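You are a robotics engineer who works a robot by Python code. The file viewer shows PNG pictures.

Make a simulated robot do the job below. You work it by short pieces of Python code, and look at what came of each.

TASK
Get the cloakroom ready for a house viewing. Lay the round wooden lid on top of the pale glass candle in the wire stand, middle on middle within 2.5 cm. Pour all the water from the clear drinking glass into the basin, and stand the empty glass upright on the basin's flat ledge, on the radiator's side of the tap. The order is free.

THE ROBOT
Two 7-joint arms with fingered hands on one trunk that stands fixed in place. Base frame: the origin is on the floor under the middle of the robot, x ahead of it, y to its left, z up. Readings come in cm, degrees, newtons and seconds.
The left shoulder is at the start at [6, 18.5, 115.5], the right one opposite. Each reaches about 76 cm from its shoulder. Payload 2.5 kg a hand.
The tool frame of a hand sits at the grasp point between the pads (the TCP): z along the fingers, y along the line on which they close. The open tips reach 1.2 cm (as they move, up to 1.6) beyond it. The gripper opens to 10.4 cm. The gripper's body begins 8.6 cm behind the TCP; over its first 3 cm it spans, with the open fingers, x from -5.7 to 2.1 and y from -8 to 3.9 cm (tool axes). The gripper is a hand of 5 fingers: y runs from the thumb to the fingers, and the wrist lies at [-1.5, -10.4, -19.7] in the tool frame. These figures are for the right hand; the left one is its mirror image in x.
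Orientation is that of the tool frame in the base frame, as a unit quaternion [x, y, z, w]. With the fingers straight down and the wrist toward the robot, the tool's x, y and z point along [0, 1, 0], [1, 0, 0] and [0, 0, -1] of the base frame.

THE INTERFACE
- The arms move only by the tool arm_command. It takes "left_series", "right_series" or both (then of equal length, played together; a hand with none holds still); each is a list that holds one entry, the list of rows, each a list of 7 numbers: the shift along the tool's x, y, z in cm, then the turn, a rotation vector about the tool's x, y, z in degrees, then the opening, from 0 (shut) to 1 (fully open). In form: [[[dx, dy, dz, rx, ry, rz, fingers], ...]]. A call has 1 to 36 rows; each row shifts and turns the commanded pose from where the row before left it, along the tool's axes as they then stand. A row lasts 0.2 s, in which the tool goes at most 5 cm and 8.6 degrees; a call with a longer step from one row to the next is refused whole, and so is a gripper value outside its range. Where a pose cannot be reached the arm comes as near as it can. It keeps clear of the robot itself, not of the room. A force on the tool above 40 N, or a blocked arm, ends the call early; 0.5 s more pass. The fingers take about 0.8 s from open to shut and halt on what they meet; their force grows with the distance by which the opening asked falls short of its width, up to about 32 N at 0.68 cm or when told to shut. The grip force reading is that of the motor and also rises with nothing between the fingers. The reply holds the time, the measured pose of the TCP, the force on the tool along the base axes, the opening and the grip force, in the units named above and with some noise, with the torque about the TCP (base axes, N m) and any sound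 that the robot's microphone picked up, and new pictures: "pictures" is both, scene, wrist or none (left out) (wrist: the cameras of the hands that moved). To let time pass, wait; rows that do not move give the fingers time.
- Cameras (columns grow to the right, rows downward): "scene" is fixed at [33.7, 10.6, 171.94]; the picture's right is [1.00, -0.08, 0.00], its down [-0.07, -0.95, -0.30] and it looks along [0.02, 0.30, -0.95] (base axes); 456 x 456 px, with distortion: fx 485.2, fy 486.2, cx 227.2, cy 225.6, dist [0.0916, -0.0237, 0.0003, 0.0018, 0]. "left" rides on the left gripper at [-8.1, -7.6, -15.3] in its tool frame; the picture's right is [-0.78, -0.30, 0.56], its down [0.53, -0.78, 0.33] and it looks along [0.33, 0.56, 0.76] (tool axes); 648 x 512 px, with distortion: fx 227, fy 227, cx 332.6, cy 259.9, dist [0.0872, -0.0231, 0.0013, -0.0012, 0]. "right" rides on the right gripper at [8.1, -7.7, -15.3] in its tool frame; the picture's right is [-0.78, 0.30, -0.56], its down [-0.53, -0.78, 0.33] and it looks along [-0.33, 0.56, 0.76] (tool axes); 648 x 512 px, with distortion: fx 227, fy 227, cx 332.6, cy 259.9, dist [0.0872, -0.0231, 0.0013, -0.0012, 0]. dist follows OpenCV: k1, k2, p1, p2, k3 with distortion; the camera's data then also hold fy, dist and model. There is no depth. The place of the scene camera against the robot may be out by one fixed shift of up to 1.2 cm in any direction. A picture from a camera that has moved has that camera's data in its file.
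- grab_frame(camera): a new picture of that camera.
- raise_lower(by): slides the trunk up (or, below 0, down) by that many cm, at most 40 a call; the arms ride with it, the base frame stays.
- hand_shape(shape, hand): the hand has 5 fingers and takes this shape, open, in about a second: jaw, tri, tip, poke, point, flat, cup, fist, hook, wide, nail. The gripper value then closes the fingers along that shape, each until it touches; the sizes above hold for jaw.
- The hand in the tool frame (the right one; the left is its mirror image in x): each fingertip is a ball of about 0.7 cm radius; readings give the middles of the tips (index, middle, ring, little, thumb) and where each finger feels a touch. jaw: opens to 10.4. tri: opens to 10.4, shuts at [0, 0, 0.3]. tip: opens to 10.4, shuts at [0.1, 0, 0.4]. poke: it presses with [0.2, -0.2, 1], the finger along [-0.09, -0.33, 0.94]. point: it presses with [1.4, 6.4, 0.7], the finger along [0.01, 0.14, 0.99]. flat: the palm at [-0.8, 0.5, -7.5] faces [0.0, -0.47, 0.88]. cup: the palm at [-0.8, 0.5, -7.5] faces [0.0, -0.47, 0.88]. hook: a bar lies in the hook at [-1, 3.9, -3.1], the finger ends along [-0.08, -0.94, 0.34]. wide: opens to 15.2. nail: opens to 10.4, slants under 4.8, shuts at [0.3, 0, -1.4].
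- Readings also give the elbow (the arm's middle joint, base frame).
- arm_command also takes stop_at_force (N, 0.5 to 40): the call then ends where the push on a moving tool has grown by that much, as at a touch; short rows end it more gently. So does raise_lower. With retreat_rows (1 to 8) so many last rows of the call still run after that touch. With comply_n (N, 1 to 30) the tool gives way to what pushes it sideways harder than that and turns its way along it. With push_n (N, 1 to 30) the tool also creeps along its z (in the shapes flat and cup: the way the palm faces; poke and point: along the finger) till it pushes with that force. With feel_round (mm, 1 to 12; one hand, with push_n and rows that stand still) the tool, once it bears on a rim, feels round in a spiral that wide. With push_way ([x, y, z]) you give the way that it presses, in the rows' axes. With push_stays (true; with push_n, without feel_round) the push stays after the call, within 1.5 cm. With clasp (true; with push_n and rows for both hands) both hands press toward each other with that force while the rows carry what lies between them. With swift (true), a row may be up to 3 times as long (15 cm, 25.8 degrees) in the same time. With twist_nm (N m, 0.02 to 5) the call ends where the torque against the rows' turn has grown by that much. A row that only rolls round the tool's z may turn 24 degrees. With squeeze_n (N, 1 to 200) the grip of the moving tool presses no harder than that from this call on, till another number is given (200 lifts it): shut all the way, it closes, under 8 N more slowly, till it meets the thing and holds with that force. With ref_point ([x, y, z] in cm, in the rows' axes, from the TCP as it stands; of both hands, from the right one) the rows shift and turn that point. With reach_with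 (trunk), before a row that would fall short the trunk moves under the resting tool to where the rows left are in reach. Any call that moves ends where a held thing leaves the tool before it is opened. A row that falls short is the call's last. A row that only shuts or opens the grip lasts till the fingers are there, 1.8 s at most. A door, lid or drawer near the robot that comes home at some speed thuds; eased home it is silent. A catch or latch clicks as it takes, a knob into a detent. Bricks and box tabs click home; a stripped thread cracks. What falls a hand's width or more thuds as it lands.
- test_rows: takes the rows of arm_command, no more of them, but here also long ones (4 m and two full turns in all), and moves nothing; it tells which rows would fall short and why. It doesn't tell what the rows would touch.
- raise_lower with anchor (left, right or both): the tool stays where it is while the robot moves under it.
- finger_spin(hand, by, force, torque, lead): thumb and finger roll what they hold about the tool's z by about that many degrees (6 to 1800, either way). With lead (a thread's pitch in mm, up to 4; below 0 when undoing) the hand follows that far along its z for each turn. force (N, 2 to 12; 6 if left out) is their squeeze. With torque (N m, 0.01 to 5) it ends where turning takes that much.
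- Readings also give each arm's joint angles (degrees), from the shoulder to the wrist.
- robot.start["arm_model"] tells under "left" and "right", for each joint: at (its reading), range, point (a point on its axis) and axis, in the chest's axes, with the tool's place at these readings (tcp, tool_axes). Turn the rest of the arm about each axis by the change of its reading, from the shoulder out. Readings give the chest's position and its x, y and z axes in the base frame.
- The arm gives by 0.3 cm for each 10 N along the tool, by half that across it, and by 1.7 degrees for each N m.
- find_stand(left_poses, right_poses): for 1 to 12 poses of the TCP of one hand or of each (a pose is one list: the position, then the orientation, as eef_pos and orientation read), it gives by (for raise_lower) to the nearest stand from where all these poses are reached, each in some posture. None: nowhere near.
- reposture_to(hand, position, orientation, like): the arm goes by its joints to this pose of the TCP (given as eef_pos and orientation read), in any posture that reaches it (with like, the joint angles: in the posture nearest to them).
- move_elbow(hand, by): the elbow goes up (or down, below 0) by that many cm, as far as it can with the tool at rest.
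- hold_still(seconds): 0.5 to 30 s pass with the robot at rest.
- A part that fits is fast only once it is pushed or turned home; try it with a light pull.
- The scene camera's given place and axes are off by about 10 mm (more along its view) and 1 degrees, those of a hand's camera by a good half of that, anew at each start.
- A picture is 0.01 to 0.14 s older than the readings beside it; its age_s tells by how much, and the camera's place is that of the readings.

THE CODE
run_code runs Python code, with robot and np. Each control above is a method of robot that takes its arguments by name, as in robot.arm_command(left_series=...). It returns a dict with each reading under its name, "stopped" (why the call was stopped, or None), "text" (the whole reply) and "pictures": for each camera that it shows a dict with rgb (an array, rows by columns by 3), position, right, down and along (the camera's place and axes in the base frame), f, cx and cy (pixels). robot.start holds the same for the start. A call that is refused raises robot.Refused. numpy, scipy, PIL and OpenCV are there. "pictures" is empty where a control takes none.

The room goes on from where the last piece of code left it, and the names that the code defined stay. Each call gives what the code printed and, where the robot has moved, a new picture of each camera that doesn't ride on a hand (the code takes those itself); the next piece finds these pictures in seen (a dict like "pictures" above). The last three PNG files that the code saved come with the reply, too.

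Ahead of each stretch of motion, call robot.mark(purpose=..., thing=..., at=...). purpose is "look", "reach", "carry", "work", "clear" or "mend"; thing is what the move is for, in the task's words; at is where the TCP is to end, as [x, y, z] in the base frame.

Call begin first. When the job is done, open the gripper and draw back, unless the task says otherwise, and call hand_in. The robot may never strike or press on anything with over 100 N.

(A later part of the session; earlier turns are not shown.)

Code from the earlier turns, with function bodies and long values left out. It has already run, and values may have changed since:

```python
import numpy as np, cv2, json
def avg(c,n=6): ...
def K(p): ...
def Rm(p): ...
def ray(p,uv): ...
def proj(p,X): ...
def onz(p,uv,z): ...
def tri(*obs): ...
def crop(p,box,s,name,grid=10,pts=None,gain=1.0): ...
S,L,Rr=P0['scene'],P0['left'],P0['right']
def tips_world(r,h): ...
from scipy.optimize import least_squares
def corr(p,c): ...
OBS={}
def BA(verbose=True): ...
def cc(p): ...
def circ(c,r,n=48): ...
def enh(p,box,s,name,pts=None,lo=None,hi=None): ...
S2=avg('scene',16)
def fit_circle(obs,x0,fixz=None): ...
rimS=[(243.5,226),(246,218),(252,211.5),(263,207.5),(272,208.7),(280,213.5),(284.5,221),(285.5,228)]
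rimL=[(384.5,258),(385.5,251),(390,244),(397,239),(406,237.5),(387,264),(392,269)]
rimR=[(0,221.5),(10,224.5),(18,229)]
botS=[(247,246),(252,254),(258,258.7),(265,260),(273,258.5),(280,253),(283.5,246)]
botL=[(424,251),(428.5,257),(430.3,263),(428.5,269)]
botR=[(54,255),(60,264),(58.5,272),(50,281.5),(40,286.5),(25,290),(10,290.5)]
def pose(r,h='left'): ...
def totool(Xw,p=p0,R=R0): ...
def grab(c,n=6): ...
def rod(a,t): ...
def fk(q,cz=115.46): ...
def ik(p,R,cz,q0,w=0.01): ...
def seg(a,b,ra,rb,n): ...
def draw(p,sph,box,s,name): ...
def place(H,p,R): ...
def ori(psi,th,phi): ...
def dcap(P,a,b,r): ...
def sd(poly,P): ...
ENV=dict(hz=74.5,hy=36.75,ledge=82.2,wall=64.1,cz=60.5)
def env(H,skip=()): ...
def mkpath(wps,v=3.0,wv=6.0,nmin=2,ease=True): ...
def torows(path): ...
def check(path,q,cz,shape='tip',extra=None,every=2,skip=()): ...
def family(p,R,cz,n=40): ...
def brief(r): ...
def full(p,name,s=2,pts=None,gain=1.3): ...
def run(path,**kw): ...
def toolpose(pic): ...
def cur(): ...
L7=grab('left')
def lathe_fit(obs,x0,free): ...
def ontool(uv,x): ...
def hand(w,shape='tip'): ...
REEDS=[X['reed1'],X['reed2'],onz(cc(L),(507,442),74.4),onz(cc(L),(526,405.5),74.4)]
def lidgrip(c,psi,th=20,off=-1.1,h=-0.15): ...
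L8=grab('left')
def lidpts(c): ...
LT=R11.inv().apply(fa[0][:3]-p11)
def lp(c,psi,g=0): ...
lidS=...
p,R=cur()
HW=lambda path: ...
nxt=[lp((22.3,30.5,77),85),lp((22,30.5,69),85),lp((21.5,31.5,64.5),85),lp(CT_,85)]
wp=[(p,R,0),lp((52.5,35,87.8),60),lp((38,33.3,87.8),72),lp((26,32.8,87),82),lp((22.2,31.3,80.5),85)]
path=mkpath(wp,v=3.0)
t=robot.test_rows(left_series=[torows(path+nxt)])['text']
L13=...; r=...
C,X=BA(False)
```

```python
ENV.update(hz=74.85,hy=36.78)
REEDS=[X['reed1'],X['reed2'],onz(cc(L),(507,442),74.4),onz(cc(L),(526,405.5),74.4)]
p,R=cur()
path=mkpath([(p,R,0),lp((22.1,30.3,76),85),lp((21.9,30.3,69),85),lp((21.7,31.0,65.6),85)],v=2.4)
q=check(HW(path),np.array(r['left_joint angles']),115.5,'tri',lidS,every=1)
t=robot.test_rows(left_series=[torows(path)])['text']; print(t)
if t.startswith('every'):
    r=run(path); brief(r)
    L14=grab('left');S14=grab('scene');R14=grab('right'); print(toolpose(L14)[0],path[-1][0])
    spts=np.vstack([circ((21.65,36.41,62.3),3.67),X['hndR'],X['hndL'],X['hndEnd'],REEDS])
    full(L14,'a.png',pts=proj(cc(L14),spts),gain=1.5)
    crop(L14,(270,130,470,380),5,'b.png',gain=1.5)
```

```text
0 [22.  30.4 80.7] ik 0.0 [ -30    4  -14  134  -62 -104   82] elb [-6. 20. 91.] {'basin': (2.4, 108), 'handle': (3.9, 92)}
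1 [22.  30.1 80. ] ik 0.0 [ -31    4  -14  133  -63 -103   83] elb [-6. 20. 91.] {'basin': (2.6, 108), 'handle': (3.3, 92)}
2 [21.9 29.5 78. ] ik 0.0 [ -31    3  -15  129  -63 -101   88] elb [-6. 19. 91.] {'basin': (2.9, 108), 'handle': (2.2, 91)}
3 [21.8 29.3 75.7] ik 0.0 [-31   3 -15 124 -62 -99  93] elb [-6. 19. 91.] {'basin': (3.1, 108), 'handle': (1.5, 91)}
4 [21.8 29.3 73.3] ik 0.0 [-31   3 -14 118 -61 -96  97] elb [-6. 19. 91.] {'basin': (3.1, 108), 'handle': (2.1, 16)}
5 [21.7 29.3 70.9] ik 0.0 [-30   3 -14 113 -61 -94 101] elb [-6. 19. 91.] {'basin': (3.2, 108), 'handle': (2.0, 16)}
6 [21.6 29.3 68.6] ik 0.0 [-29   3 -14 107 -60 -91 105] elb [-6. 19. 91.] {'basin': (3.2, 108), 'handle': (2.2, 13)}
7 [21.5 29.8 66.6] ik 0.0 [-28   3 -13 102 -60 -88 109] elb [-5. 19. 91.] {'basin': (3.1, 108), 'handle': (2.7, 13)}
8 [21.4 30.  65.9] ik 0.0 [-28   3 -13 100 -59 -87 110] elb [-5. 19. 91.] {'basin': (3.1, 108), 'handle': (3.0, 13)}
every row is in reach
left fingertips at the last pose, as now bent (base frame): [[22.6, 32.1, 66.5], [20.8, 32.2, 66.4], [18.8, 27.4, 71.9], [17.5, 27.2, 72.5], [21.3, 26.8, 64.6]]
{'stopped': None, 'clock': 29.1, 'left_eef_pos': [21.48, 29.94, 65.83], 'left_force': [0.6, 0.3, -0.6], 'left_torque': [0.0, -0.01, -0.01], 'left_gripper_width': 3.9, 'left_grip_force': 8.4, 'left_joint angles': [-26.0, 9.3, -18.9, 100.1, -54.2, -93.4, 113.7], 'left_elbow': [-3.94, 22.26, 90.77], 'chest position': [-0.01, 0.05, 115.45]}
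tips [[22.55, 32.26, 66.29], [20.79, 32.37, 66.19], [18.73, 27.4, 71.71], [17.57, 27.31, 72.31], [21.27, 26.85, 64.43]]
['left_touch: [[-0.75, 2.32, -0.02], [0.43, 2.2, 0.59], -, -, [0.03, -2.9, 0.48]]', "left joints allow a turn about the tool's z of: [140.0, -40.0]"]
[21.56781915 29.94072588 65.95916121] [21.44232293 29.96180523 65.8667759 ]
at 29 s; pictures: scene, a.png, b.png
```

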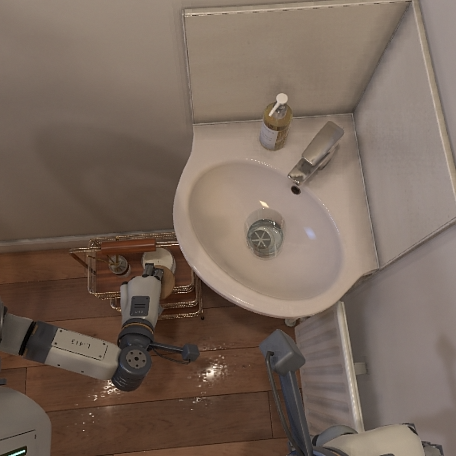

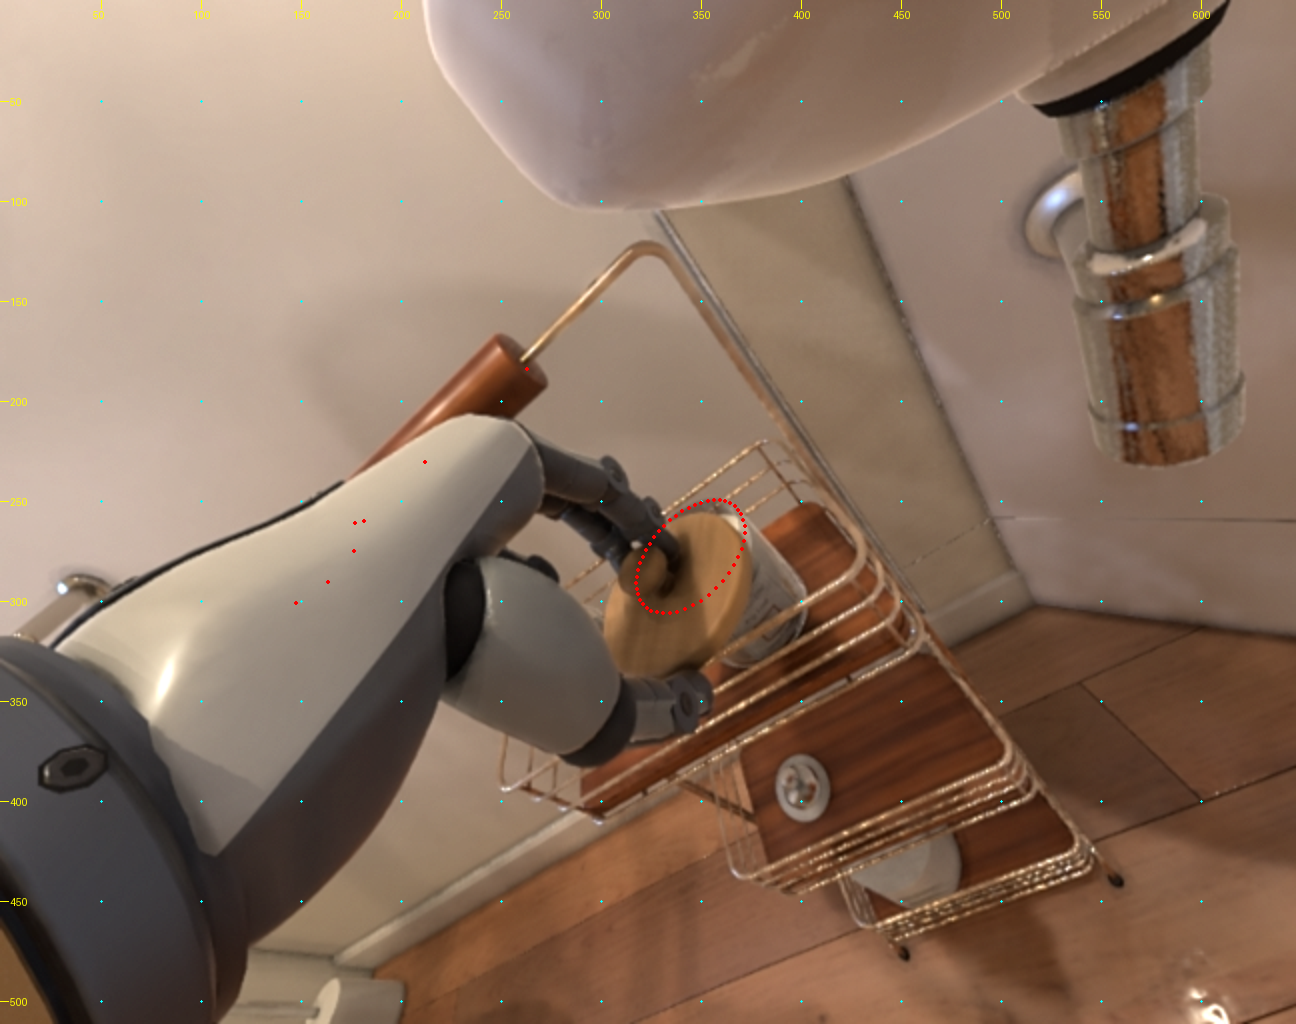

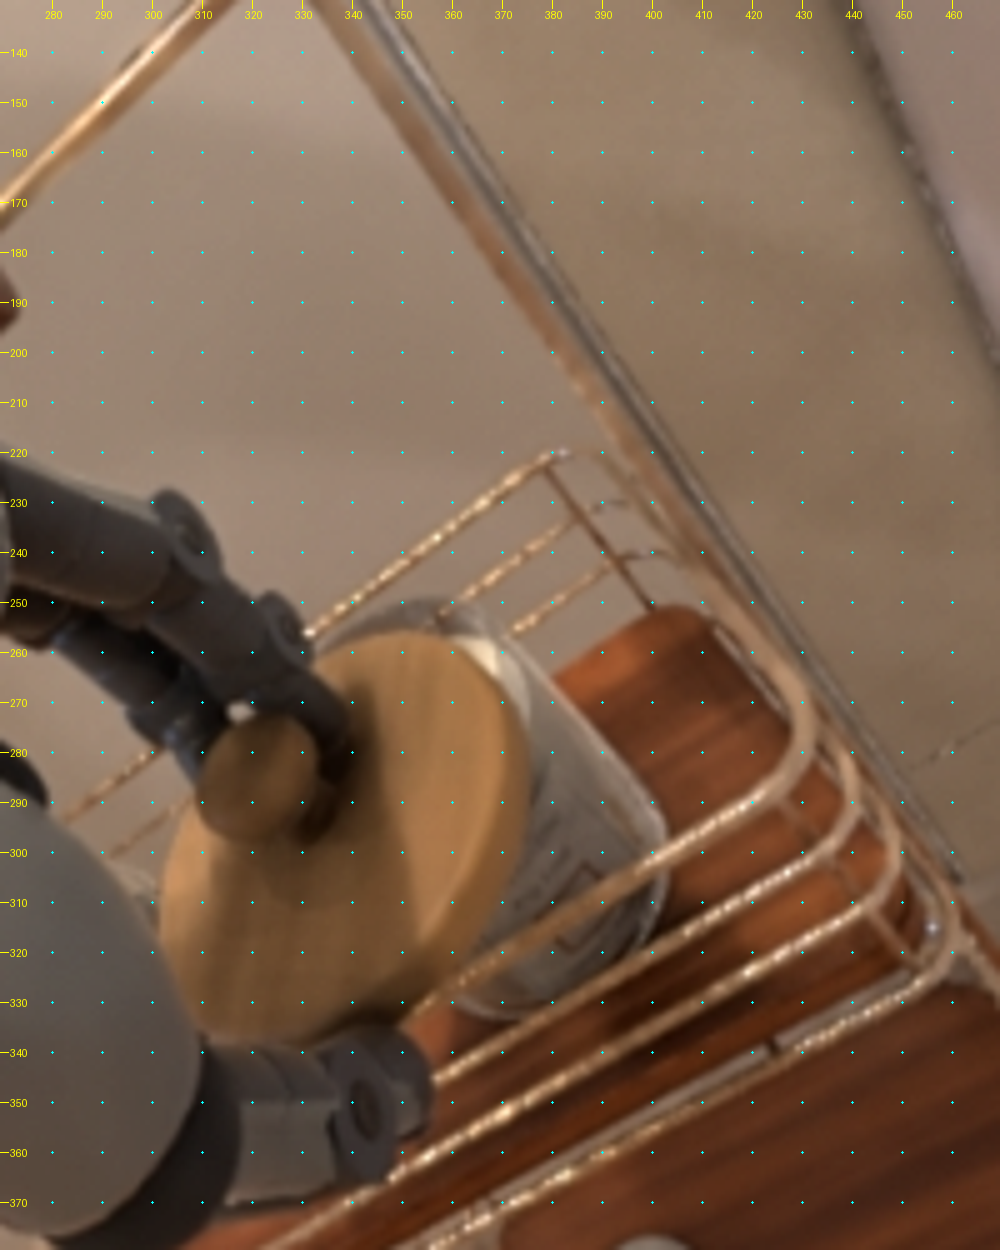

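```python
OBS['footA']+=[(L14,(451.5,475.5))]; OBS['footB']+=[(L14,(557.5,439))]
OBS['hndR']+=[(L14,(261,179))]
OBS['post']=[(L13,(425,285.7)),(L14,(378.3,221.7))]
C,X=BA(False); print(C.round(2))
for k in ['footA','footB','candle','hndR','hndL','post','ledge_end']: print(k,X[k].round(2),[ (proj(cc(p_),X[k])[0]-uv).round(1).tolist() for p_,uv in OBS[k]])
r13=[(381.7,336),(385,324.5),(394,315.5),(406,312.3),(419,315.5),(383.5,347)]; r14=[(334,259),(343,252),(353,249.3),(362,251),(367,255.5)]
print('rim',fit_circle([(cc(S),[(140.3,260),(142,268),(165,246.3),(170,250.5)]),(cc(L13),r13),(cc(L14),r14),(cc(L),[(474,343),(488,347.5),(497.5,356.5),(499.8,366),(494.5,376.5)])],[21,36,61,3.6]))
print('rim, hand views',fit_circle([(cc(L13),r13),(cc(L14),r14)],[21,36,61,3.6]))
def fit_xline(obs,x0):
    def res(x):
        o_=[]
        for p_,pts in obs:
            for uv in pts:
                o,d=ray(cc(p_),uv); n=np.array([-d[2],d[1]]); n/=np.linalg.norm(n); o_.append((x-o[1:])@n)
        return o_
    s=least_squares(res,x0); return s.x.round(2),s.fun.round(2)
print('rail y,z',fit_xline([(L13,[(400,398.5),(440,378.5),(475,362)]),(L14,[(360,326.5),(400,301.5),(420,289.5)]),(S,[(150,289),(180,286.3)]),(L,[(500,342),(540,398)])],[30.5,61]))
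print('handle y,z',fit_xline([(L13,[(375,272.3),(400,256)]),(L14,[(290,150.5),(272,170)]),(S,[(165,243.3)]),(L,[(458,340)])],[36.7,74.8]))
o1,d1=ray(cc(L14),(248.5,166)); o2,d2=ray(cc(L14),(273.5,191.5)); print('handle dia',np.linalg.norm(X['hndR']-o1)*np.arccos(d1@d2))
crop(L14,(320,235,400,300),12,'a.png',gain=1.8)
```

```text
[[ 0.04 -1.09  0.49 -0.39  0.82  2.75]
 [ 0.09  0.28  0.49  0.23  0.14  0.68]
 [ 0.49  0.08  0.07 -0.6  -0.38 -0.35]]
footA [ 5.92 30.33  0.74] [[0.1, -0.1], [-0.1, 0.2], [-0.4, -0.6], [0.5, 0.5]]
footB [29.67 30.3   0.71] [[0.0, 0.1], [0.3, 0.5], [-0.2, -0.8], [0.2, 0.2]]
candle [21.59 36.62 61.  ] [[-0.1, 0.2], [-1.7, -0.7], [-0.5, 0.8]]
hndR [22.82 36.77 74.82] [[0.3, 0.1], [-0.4, -0.2], [-0.2, 0.2]]
hndL [12.13 36.8  74.81] [[0.5, -0.5], [0.4, 0.1]]
post [28.   42.88 61.14] [[-0.0, 0.0], [0.0, -0.0]]
ledge_end [63.99 27.44 82.43] [[0.2, 0.2], [-0.3, 0.7], [0.9, -0.2], [1.6, -0.4], [0.1, -1.2], [-0.2, 0.6], [-0.5, -0.7]]
rim (array([21.67, 36.41, 62.51,  3.61]), np.float64(0.22))
rim, hand views (array([21.67, 36.75, 62.43,  3.42]), np.float64(0.09))
rail y,z (array([30.55, 60.93]), array([ 0.  ,  0.01,  0.04, -0.01, -0.03, -0.02,  0.11,  0.01,  0.04,
       -0.16]))
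handle y,z (array([36.84, 74.76]), array([-0.02,  0.07, -0.05,  0.03, -0.03,  0.01]))
handle dia 2.5005489809830252
at 29 s; pictures: a.png
```

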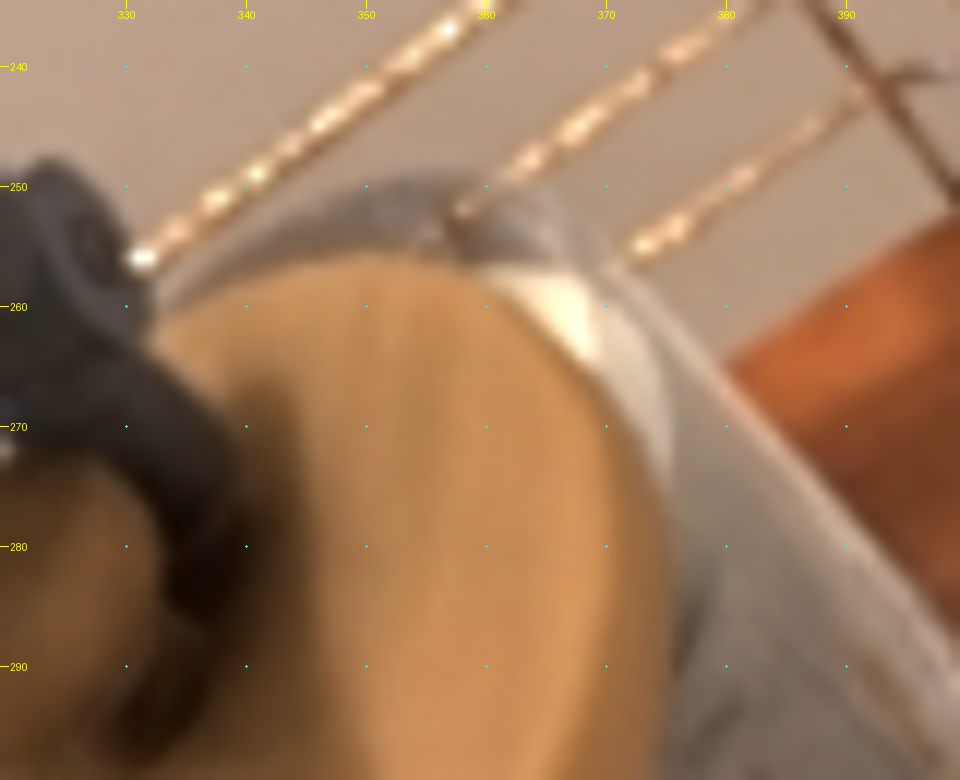

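```python
ENV.update(hz=74.8,hy=36.8)
p,R=cur()
path=mkpath([(p,R,0),lp((21.65,33.8,64.6),89),lp((21.62,35.6,63.9),90),lp((21.6,36.0,63.55),90)],v=0.9)
q=check(HW(path),np.array(r['left_joint angles']),115.5,'tri',lidS,every=2)
end=lp((21.6,36.05,62.85),90)
path+=mkpath([path[-1],end],v=.12,ease=False)[1:]
t=robot.test_rows(left_series=[torows(path)])['text']; print(t)
robot.mark(purpose='carry',thing='round wooden lid',at=[21.4,35.0,63.5])
if t.startswith('every'):
    r=run(path,stop_at_force=2.5); brief(r)
    L15=grab('left');S15=grab('scene'); p15,R15=toolpose(L15); print(p15,'lid',p15+R15.apply(LT))
    spts=np.vstack([circ((21.65,36.55,62.4),3.55),X['hndR']])
    crop(L15,(200,130,470,400),5,'a.png',pts=proj(cc(L15),spts),gain=1.6)
    crop(S15,(100,220,210,320),9,'b.png',gain=1.6)
```

```text
0 [21.6 29.9 66. ] ik 0.0 [-26   9 -19 100 -54 -93 114] elb [-4. 22. 91.] {'basin': (3.0, 108), 'handle': (2.9, 13)}
2 [21.5 30.9 65.6] ik 0.0 [-25  10 -17  99 -53 -93 114] elb [-4. 22. 91.] {'basin': (2.7, 108), 'handle': (2.6, 13), 'reeds': (3.5, 30)}
4 [21.5 32.5 65. ] ik 0.0 [-24  10 -15  97 -51 -92 115] elb [-3. 23. 90.] {'basin': (2.2, 107), 'handle': (1.9, 11), 'reeds': (2.7, 30)}
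6 [21.5 34.1 64.4] ik 0.0 [-24  11 -13  95 -49 -90 115] elb [-3. 23. 90.] {'basin': (2.0, 106), 'handle': (1.0, 54), 'reeds': (2.2, 30)}
8 [21.4 34.9 63.8] ik 0.0 [-23  12 -12  93 -48 -89 116] elb [-3. 24. 90.] {'basin': (1.9, 106), 'handle': (0.7, 54), 'reeds': (2.1, 30), 'rail': (3.9, 48)}
every row is in reach
left fingertips at the last pose, as now bent (base frame): [[22.3, 37.3, 63.6], [20.5, 37.2, 63.6], [18.9, 32.2, 69.1], [17.7, 31.9, 69.7], [21.4, 31.8, 61.7]]
{'stopped': "stopped in row 13 (left hand): the force on the tool changed by as much as was asked; the commanded pose now lies on the row's line, as far along as the tool got", 'clock': 32.9, 'left_eef_pos': [21.43, 34.91, 63.56], 'left_force': [0.5, -0.1, 1.8], 'left_torque': [-0.01, 0.05, -0.01], 'left_gripper_width': 3.95, 'left_grip_force': 8.4, 'left_joint angles': [-22.9, 13.9, -14.4, 93.1, -46.3, -90.2, 117.2], 'left_elbow': [-2.66, 24.61, 90.17], 'chest position': [-0.01, 0.03, 115.43]}
tips [[22.3, 37.31, 64.0], [20.53, 37.37, 63.96], [18.94, 32.18, 69.47], [17.8, 31.99, 70.08], [21.33, 31.8, 62.13]]
['left_touch: [[-0.78, 2.2, -0.12], [0.81, 2.17, 0.86], -, -, [0.07, -2.87, 0.42]]', "left joints allow a turn about the tool's z of: [140.0, -110.0]", "stopped in row 13 (left hand): the force on the tool changed by as much as was asked; the commanded pose now lies on the row's line, as far along as the tool got"]
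[21.47819078 34.93365089 63.60278179] lid [21.64145585 35.99057269 63.33505794]
at 33 s; pictures: scene, a.png, b.png
```

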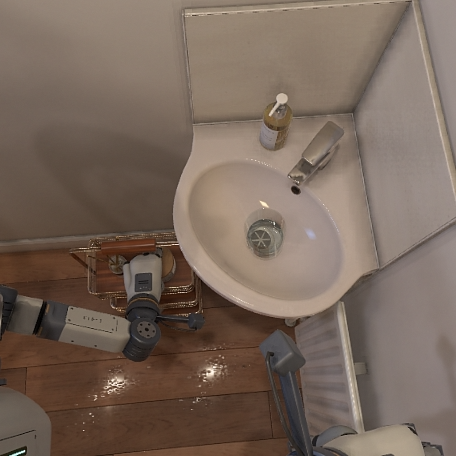

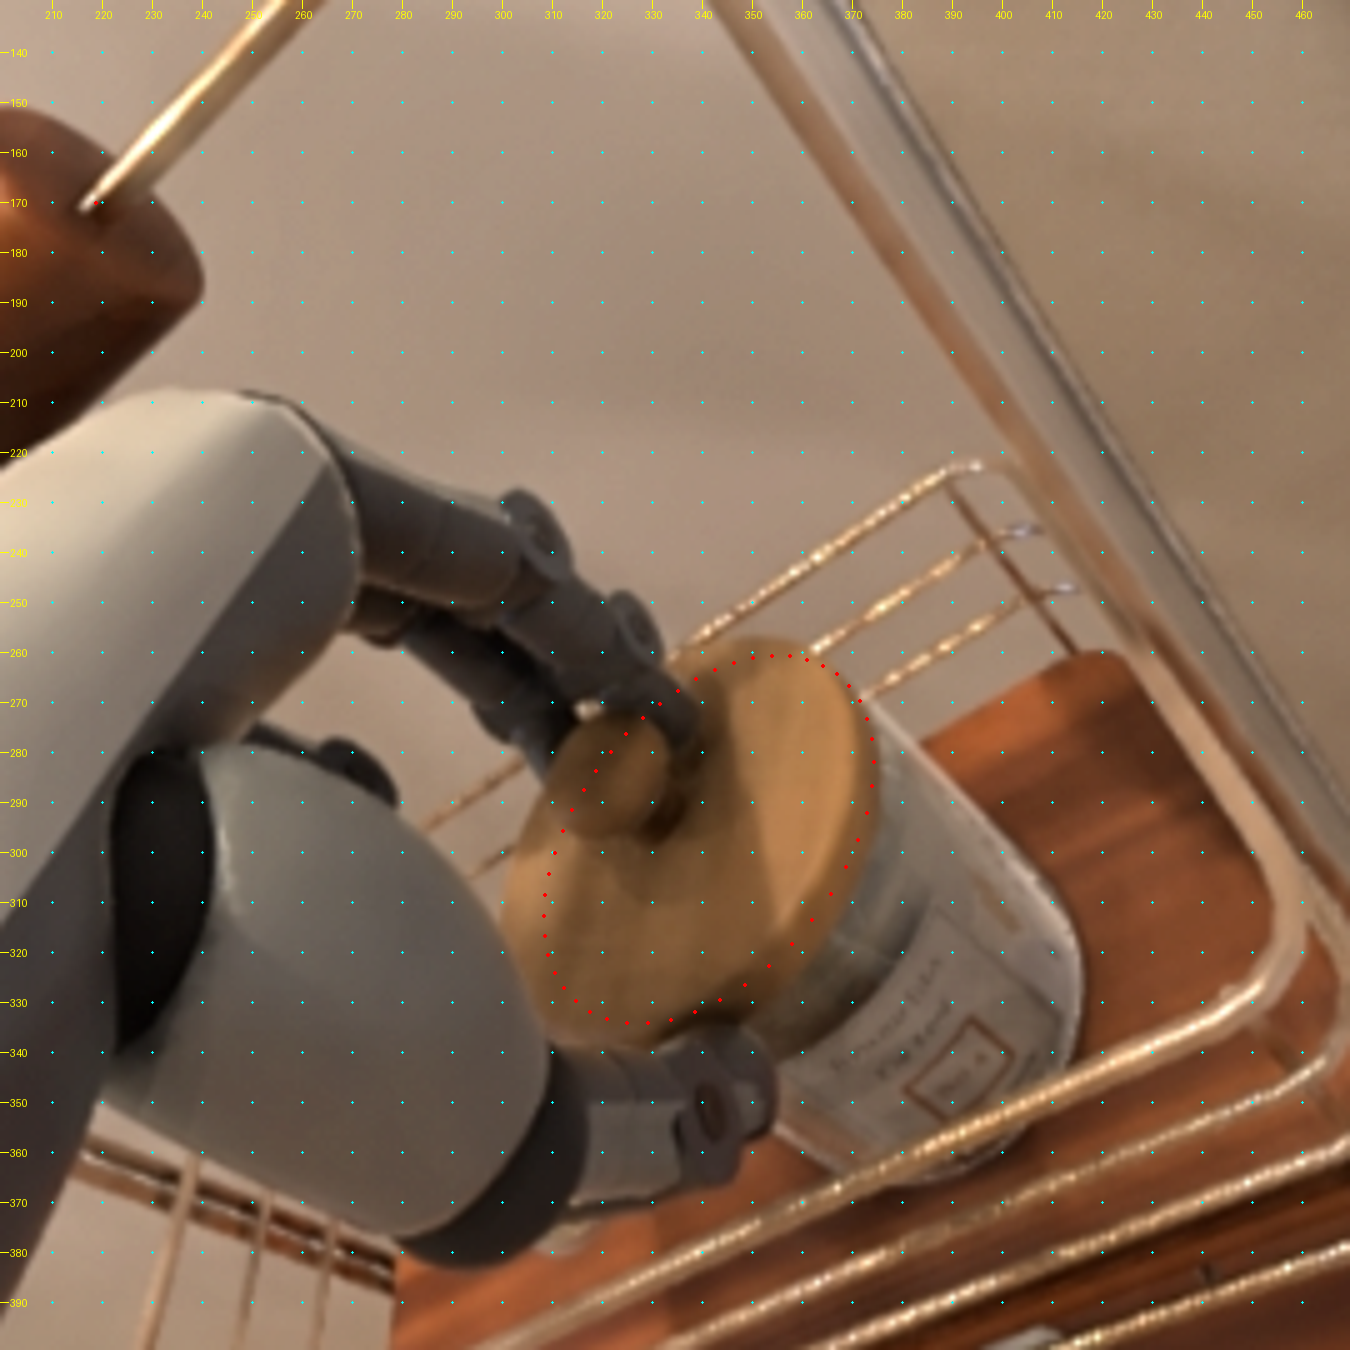

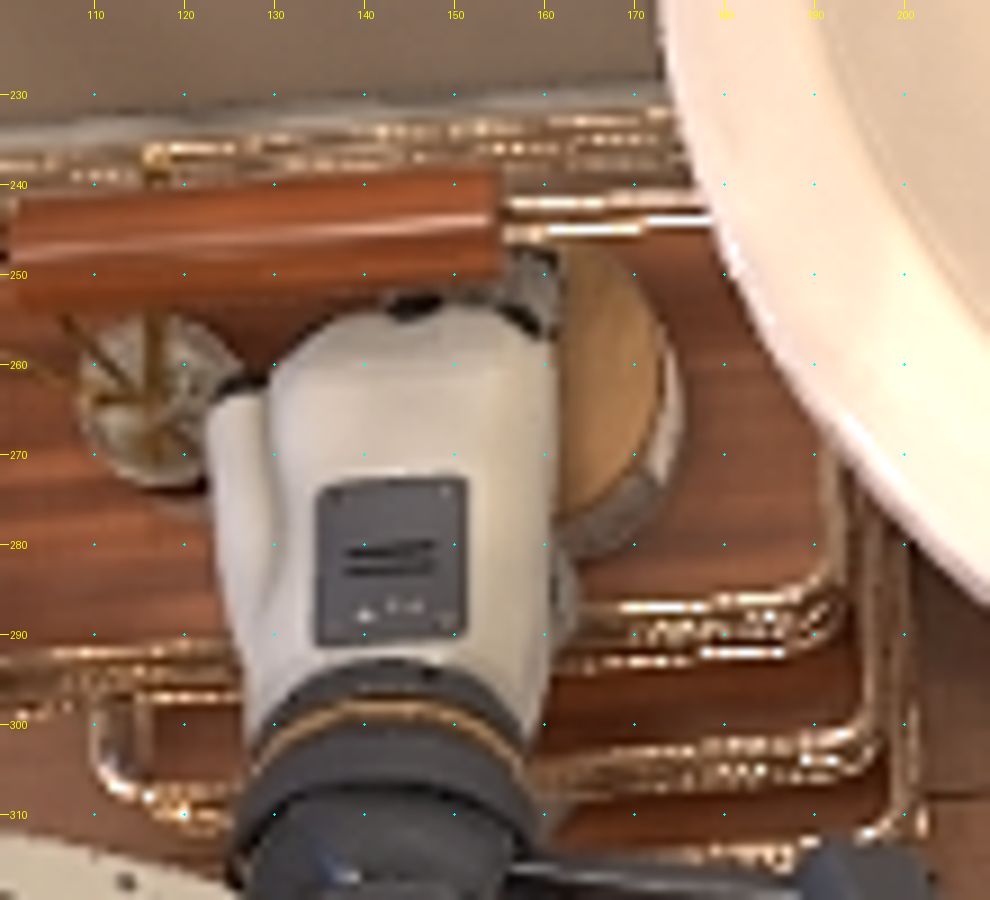

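```python
p,R=cur(); LIDC=p+R.apply(LT)
def off(b,u,g): return (p+np.array([0,-b,u]),R,g)
rel=[off(0,0,.40),off(0,0.1,.56),off(0,.25,.635),off(.3,.55,.64),off(.75,.95,.66),off(1.4,1.45,.69),off(2.4,2.0,.70),off(3.8,2.5,.70),off(5.4,3.1,.70),off(6.4,3.8,.70)]
for a,b,g in rel[1:]:
    H=place(hand(g*10.4,'tri'),a,b); P=H[:,:3]; rr_=H[:,3]
    rad=np.hypot(P[:,0]-LIDC[0],P[:,1]-LIDC[1]); dz=P[:,2]-LIDC[2]
    dk=np.hypot(np.maximum(rad-.8,0),dz-1.5)-.38-rr_; dl=np.hypot(np.maximum(rad-3.76,0),np.maximum(np.abs(dz+.41)-.41,0))-rr_
    dr=dcap(P,(6,30.55,60.93),(29,30.55,60.93),.2)-rr_
    e=env(H); print((a-p).round(1),g,'knob',dk.min().round(2),'plate',dl.min().round(2),'rail',dr.min().round(2),'handle',e['handle'],'reeds',e['reeds'])
print(robot.test_rows(left_series=[torows(rel)])['text'])
```

```text
[0.  0.  0.1] 0.56 knob 0.37 plate -0.1 rail 0.81 handle (0.8, 54) reeds (2.2, 30)
[0.  0.  0.2] 0.635 knob 0.74 plate 0.24 rail 0.62 handle (0.7, 54) reeds (2.2, 30)
[ 0.  -0.3  0.5] 0.64 knob 0.67 plate 0.53 rail 0.76 handle (0.7, 54) reeds (2.2, 30)
[ 0.  -0.8  1. ] 0.66 knob 0.5 plate 1.08 rail 1.08 handle (0.9, 54) reeds (2.2, 30)
[ 0.  -1.4  1.5] 0.69 knob 0.51 plate 1.88 rail 1.69 handle (1.0, 11) reeds (2.3, 30)
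[ 0.  -2.4  2. ] 0.7 knob 0.8 plate 2.64 rail 2.64 handle (1.2, 12) reeds (2.7, 30)
[ 0.  -3.8  2.5] 0.7 knob 1.3 plate 3.14 rail 3.91 handle (1.7, 13) reeds (3.5, 31)
[ 0.  -5.4  3.1] 0.7 knob 2.28 plate 3.74 rail 5.5 handle (2.5, 13) reeds (4.5, 32)
[ 0.  -6.4  3.8] 0.7 knob 3.39 plate 4.44 rail 6.72 handle (3.1, 13) reeds (5.1, 33)
every row is in reach
left fingertips at the last pose, as now bent (base frame): [[22.3, 30.9, 67.9], [20.5, 30.9, 67.9], [18.9, 25.8, 73.4], [17.7, 25.5, 73.9], [21.3, 25.4, 66.0]]
at 33 s; pictures: scene
```

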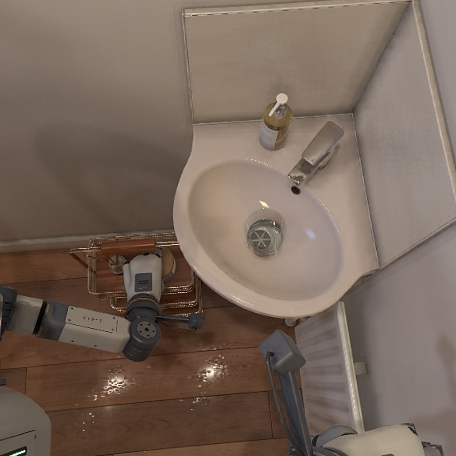

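```python
robot.mark(purpose='clear',thing='round wooden lid',at=[float(x) for x in rel[-1][0].round(1)])
r=robot.arm_command(left_series=[[[0,0,0,0,0,0,.63]]]); brief(r); print(r['left_fingertips'])
if 'touch' not in r['text']:
    r=run([off(0,0,.63)]+rel[2:],stop_at_force=3); brief(r)
L16=grab('left');S16=grab('scene')
spts=np.vstack([circ((21.65,36.55,62.5),3.55),lidpts(LIDC)])
crop(L16,(270,200,470,380),6,'a.png',pts=proj(cc(L16),spts),gain=1.6)
crop(S16,(100,220,210,320),9,'b.png',gain=1.6)
```

```text
{'stopped': None, 'clock': 34.2, 'left_eef_pos': [21.43, 34.9, 63.56], 'left_force': [-0.5, -0.8, 0.3], 'left_torque': [0.0, -0.03, 0.01], 'left_gripper_width': 6.62, 'left_grip_force': 0.0, 'left_joint angles': [-23.0, 13.9, -14.4, 93.1, -46.4, -90.1, 117.3], 'left_elbow': [-2.66, 24.61, 90.17], 'chest position': [-0.01, 0.04, 115.43]}
tips [[22.27, 38.87, 64.54], [20.47, 38.79, 64.49], [18.98, 32.33, 68.61], [17.78, 31.91, 69.39], [21.4, 31.15, 61.88]]
['left_mean force: [-0.06, 0.24, 0.63]', "left joints allow a turn about the tool's z of: [140.0, -110.0]"]
[[-0.83, 4.07, 0.43], [0.97, 3.97, 0.45], [2.45, -0.7, -5.62], [3.65, -0.83, -6.5], [0.02, -4.1, 0.3]]
{'stopped': None, 'clock': 37.9, 'left_eef_pos': [21.29, 28.54, 67.39], 'left_force': [-0.1, -0.6, 0.1], 'left_torque': [-0.01, -0.01, -0.02], 'left_gripper_width': 7.28, 'left_grip_force': 0.0, 'left_joint angles': [-24.2, 7.6, -20.3, 102.5, -54.0, -100.6, 112.9], 'left_elbow': [-3.15, 21.07, 90.29], 'chest position': [-0.01, 0.04, 115.43]}
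tips [[22.16, 32.7, 68.49], [20.47, 32.75, 68.48], [18.8, 26.03, 72.33], [17.72, 25.71, 72.97], [21.26, 24.5, 65.65]]
["left joints allow a turn about the tool's z of: [150.0, -30.0]"]
at 38 s; pictures: scene, a.png, b.png
```

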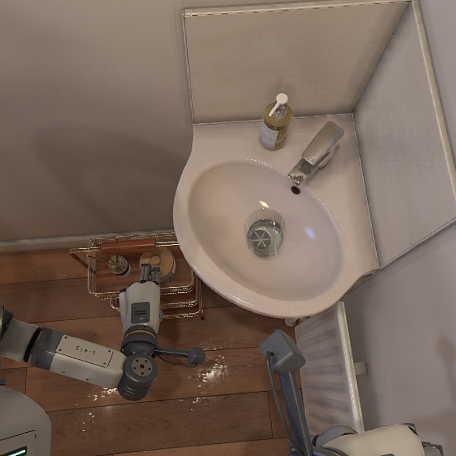

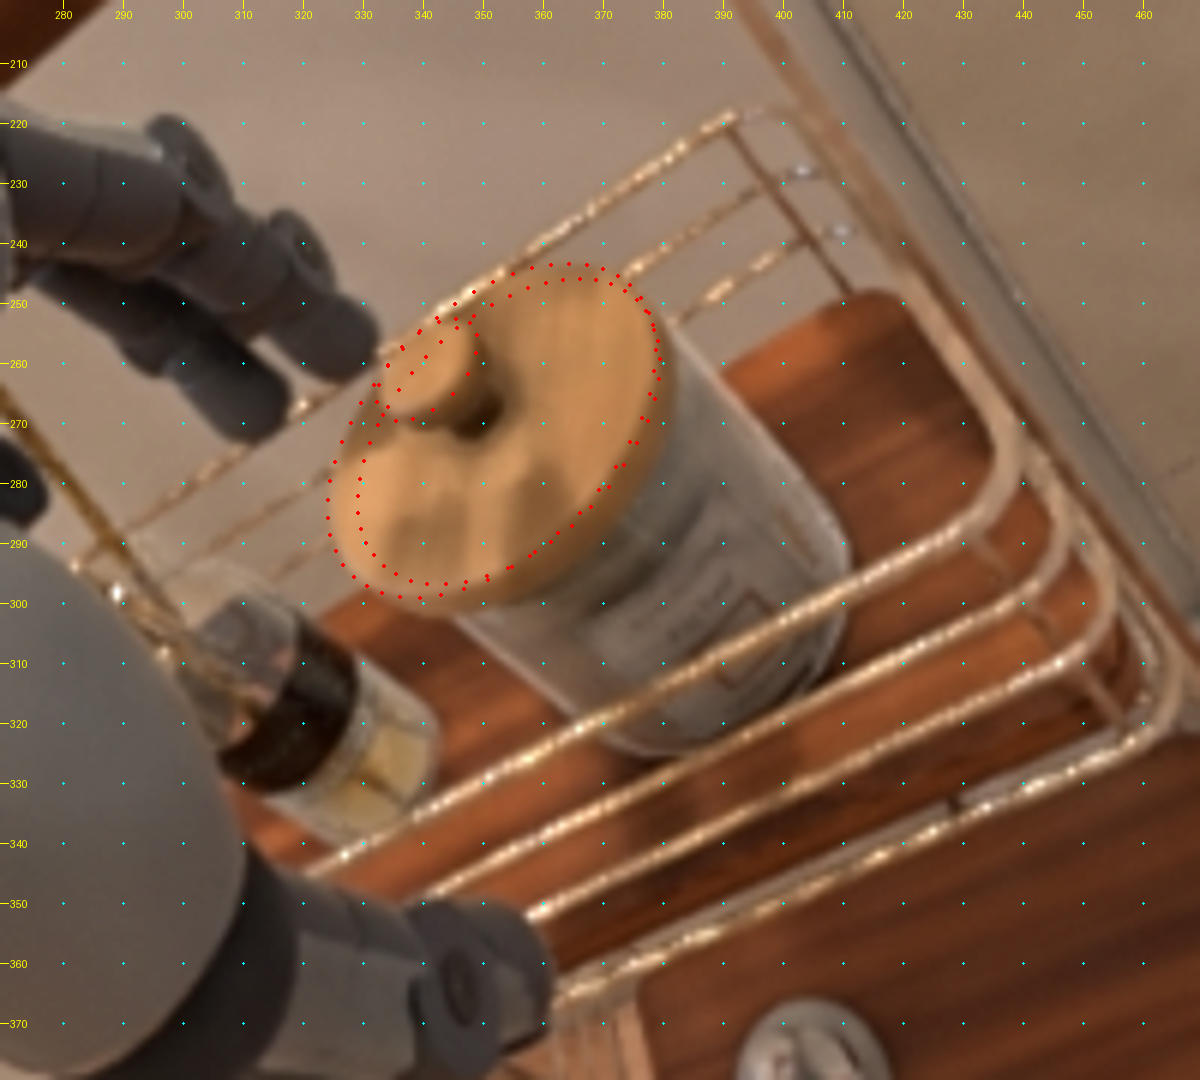

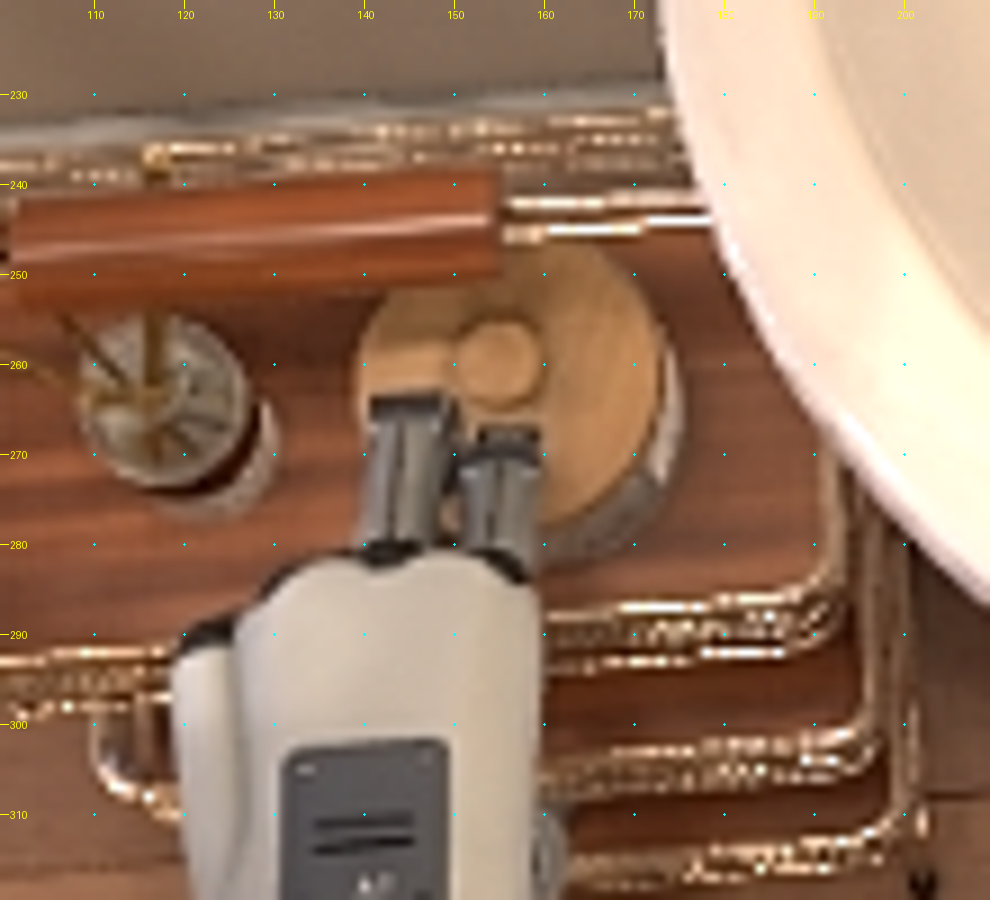

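```python
gp=np.vstack([circ((44.1,36.5,82.3),3.96,60),circ((44.8,36.0,73.3),3.75,60)])
crop(L8,(230,380,410,512),7,'a.png',pts=proj(cc(L8),gp),gain=1.15)
crop(L13,(470,0,648,190),7,'b.png',pts=proj(cc(L13),gp),gain=1.15)
crop(L7,(500,280,648,512),6,'c.png',pts=proj(cc(L7),gp),gain=1.25)
```

```text
at 38 s; pictures: a.png, b.png, c.png
```

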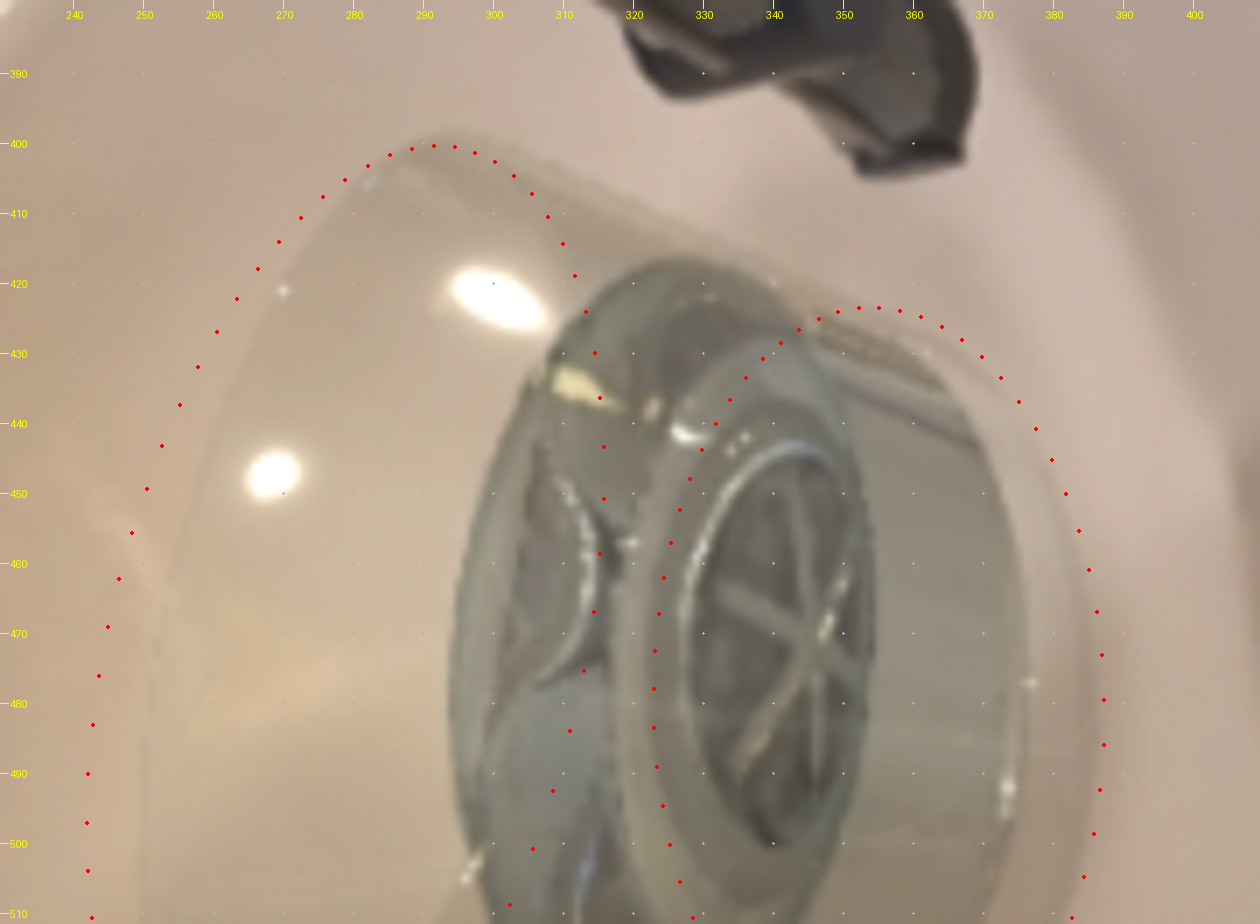

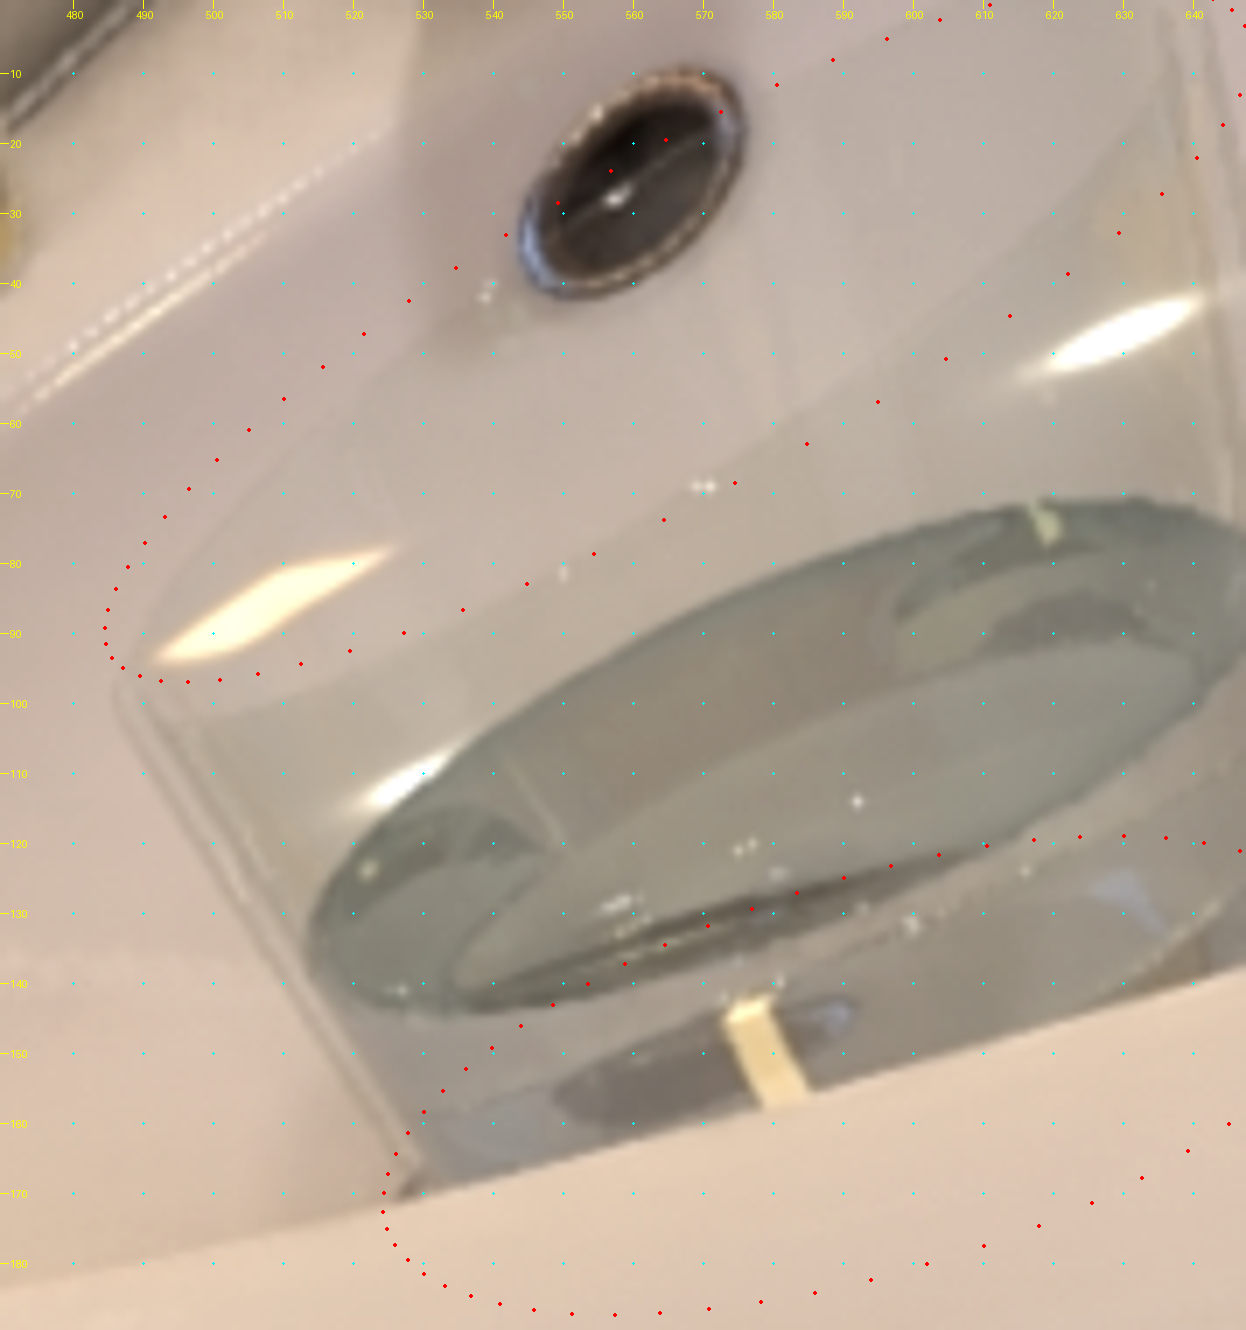

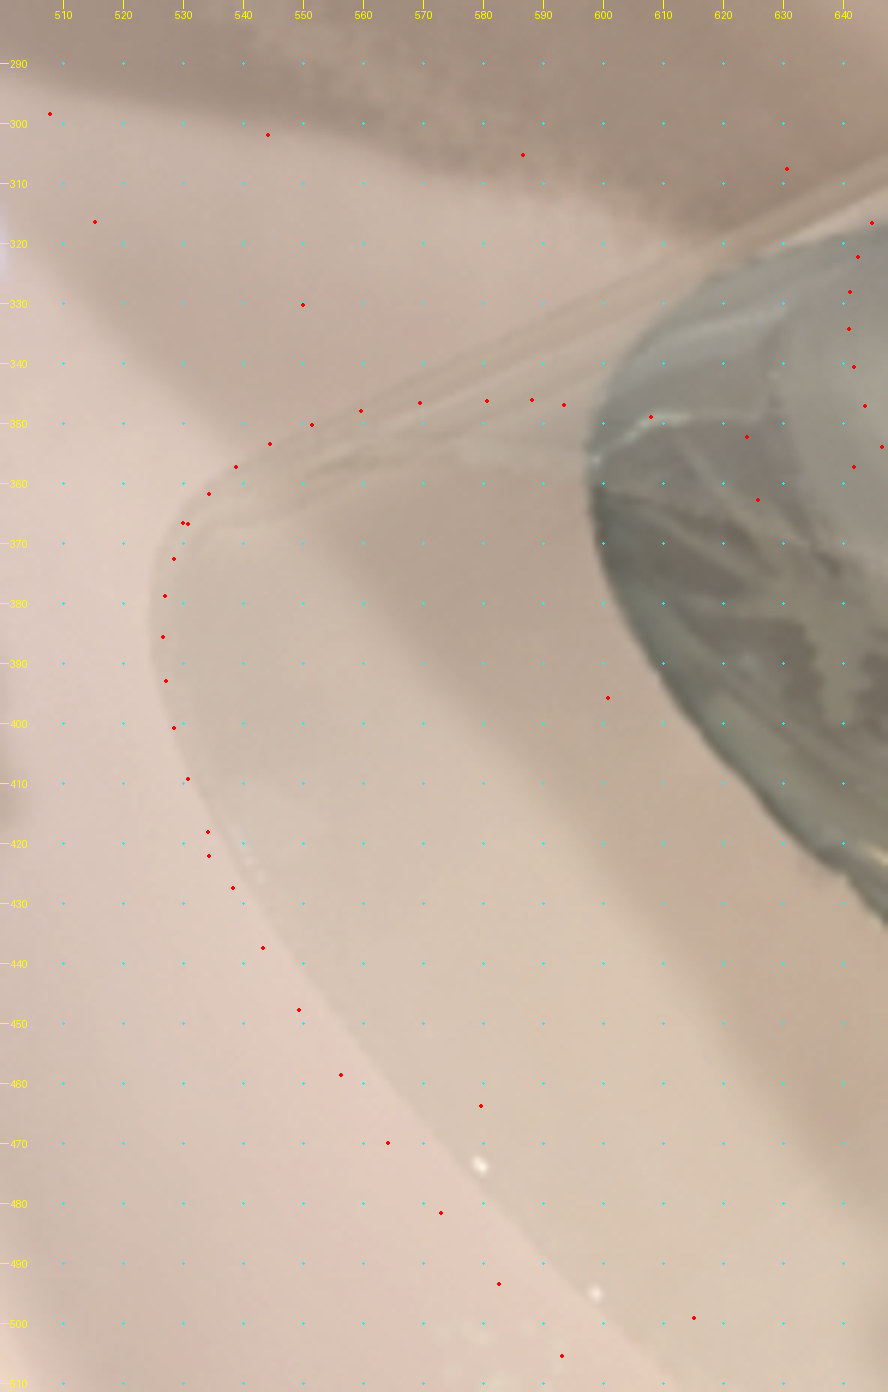

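```python
def gaxes(x):
    a=np.array([x[3],x[4],1.]);a/=np.linalg.norm(a); e1=np.cross([0,1,0],a);e1/=np.linalg.norm(e1); return a,e1,np.cross(a,e1)
def gring(x,t,n=60):
    a,e1,e2=gaxes(x); an=np.linspace(0,2*np.pi,n,endpoint=False); r_=x[7]+(x[6]-x[7])*t
    return x[:3]+a*x[5]*t+r_*(np.outer(np.cos(an),e1)+np.outer(np.sin(an),e2))
def gres(x,obs):
    a,e1,e2=gaxes(x); out=[]
    for p_,dd in obs:
        pc=cc(p_)
        for k,pts in dd.items():
            for uv in pts:
                o,d=ray(pc,uv)
                if k=='side':
                    n=np.cross(d,a); n/=np.linalg.norm(n); dist=abs((o-x[:3])@n)
                    m=np.cross(d,n); t=((o-x[:3])@m)/(a@m); out.append(dist-(x[7]+(x[6]-x[7])*t/x[5]))
                else:
                    P=gring(x,1. if k=='rim' else 0.,240); V=P-o; W=V-np.outer(V@d,d); i=np.linalg.norm(W,axis=1).argmin()
                    tg=P[(i+1)%240]-P[i-1]; n=np.cross(d,tg); n/=np.linalg.norm(n); out.append(V[i]@n)
    return np.array(out)
GOBS=[(S,{'rim':rimS,'bot':botS[1:-1]}),(L,{'rim':rimL,'bot':botL[1:]}),(Rr,{'rim':rimR[:2],'bot':botR[1:5]}),
(L8,{'rim':[(249.7,495),(252,468),(259,445),(270,419),(282,403.5),(294,398)],'bot':[(370,432),(381,451),(386.5,480),(384,505)],'side':[(310,404),(330,414.5),(350,423.5)]}),
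(L13,{'rim':[(486,97),(500,77),(520,56),(560,24.5),(520,94.5),(550,79.5),(580,61),(610,38)],'side':[(495,118),(510,142),(522,162),(643,10),(646,40)]}),
(L7,{'rim':[(524,383),(527.5,366.5),(530,408),(550,441),(580,478),(605,504)],'side':[(560,346),(600,327),(640,308.5)]})]
s=least_squares(gres,np.array([44.8,36,73.3,-.08,.05,9,3.96,3.7]),args=(GOBS,),loss='soft_l1',f_scale=.1,x_scale=[1,1,1,.1,.1,1,1,1],diff_step=None)
GX=s.x; print(GX.round(3),s.fun.std().round(2),np.abs(s.fun).max().round(2)); ga=gaxes(GX)[0]; print('tilt',np.degrees(np.arccos(ga[2])),'rim centre',GX[:3]+ga*GX[5])
def tocam(p_,P):
    pc=cc(p_); c=(P-pc['position'])@Rm(pc).T; P=P[(c[:,2]>1)&(np.hypot(c[:,0],c[:,1])<1.7*c[:,2])]; return proj(pc,P) if len(P) else None
gp=np.vstack([gring(GX,1),gring(GX,0)])
crop(L8,(230,380,410,512),6,'a.png',pts=tocam(L8,gp),gain=1.15)
crop(L13,(470,0,648,190),5,'b.png',pts=tocam(L13,gp),gain=1.15)
print('water',fit_circle([(cc(L8),[(293.6,478),(298,449),(310,427),(326,416.3),(343,424),(353,450),(354,475),(348,502)]),(cc(L13),[(513.5,135),(530,111),(570,85),(620,71),(535,145),(590,128),(630,108)]),(cc(L7),[(597,357),(603,338),(620,324),(610,393),(635,422)])],[44,36,77,3.5]))
```

```text
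[45.015 35.757 73.057 -0.095  0.118  9.133  3.928  3.489] 0.07 0.17
tilt 8.607581174245695 rim centre [44.16077323 36.82384549 82.08658791]
water (array([44.64, 36.25, 77.59,  3.46]), np.float64(0.23))
at 38 s; pictures: a.png, b.png
```

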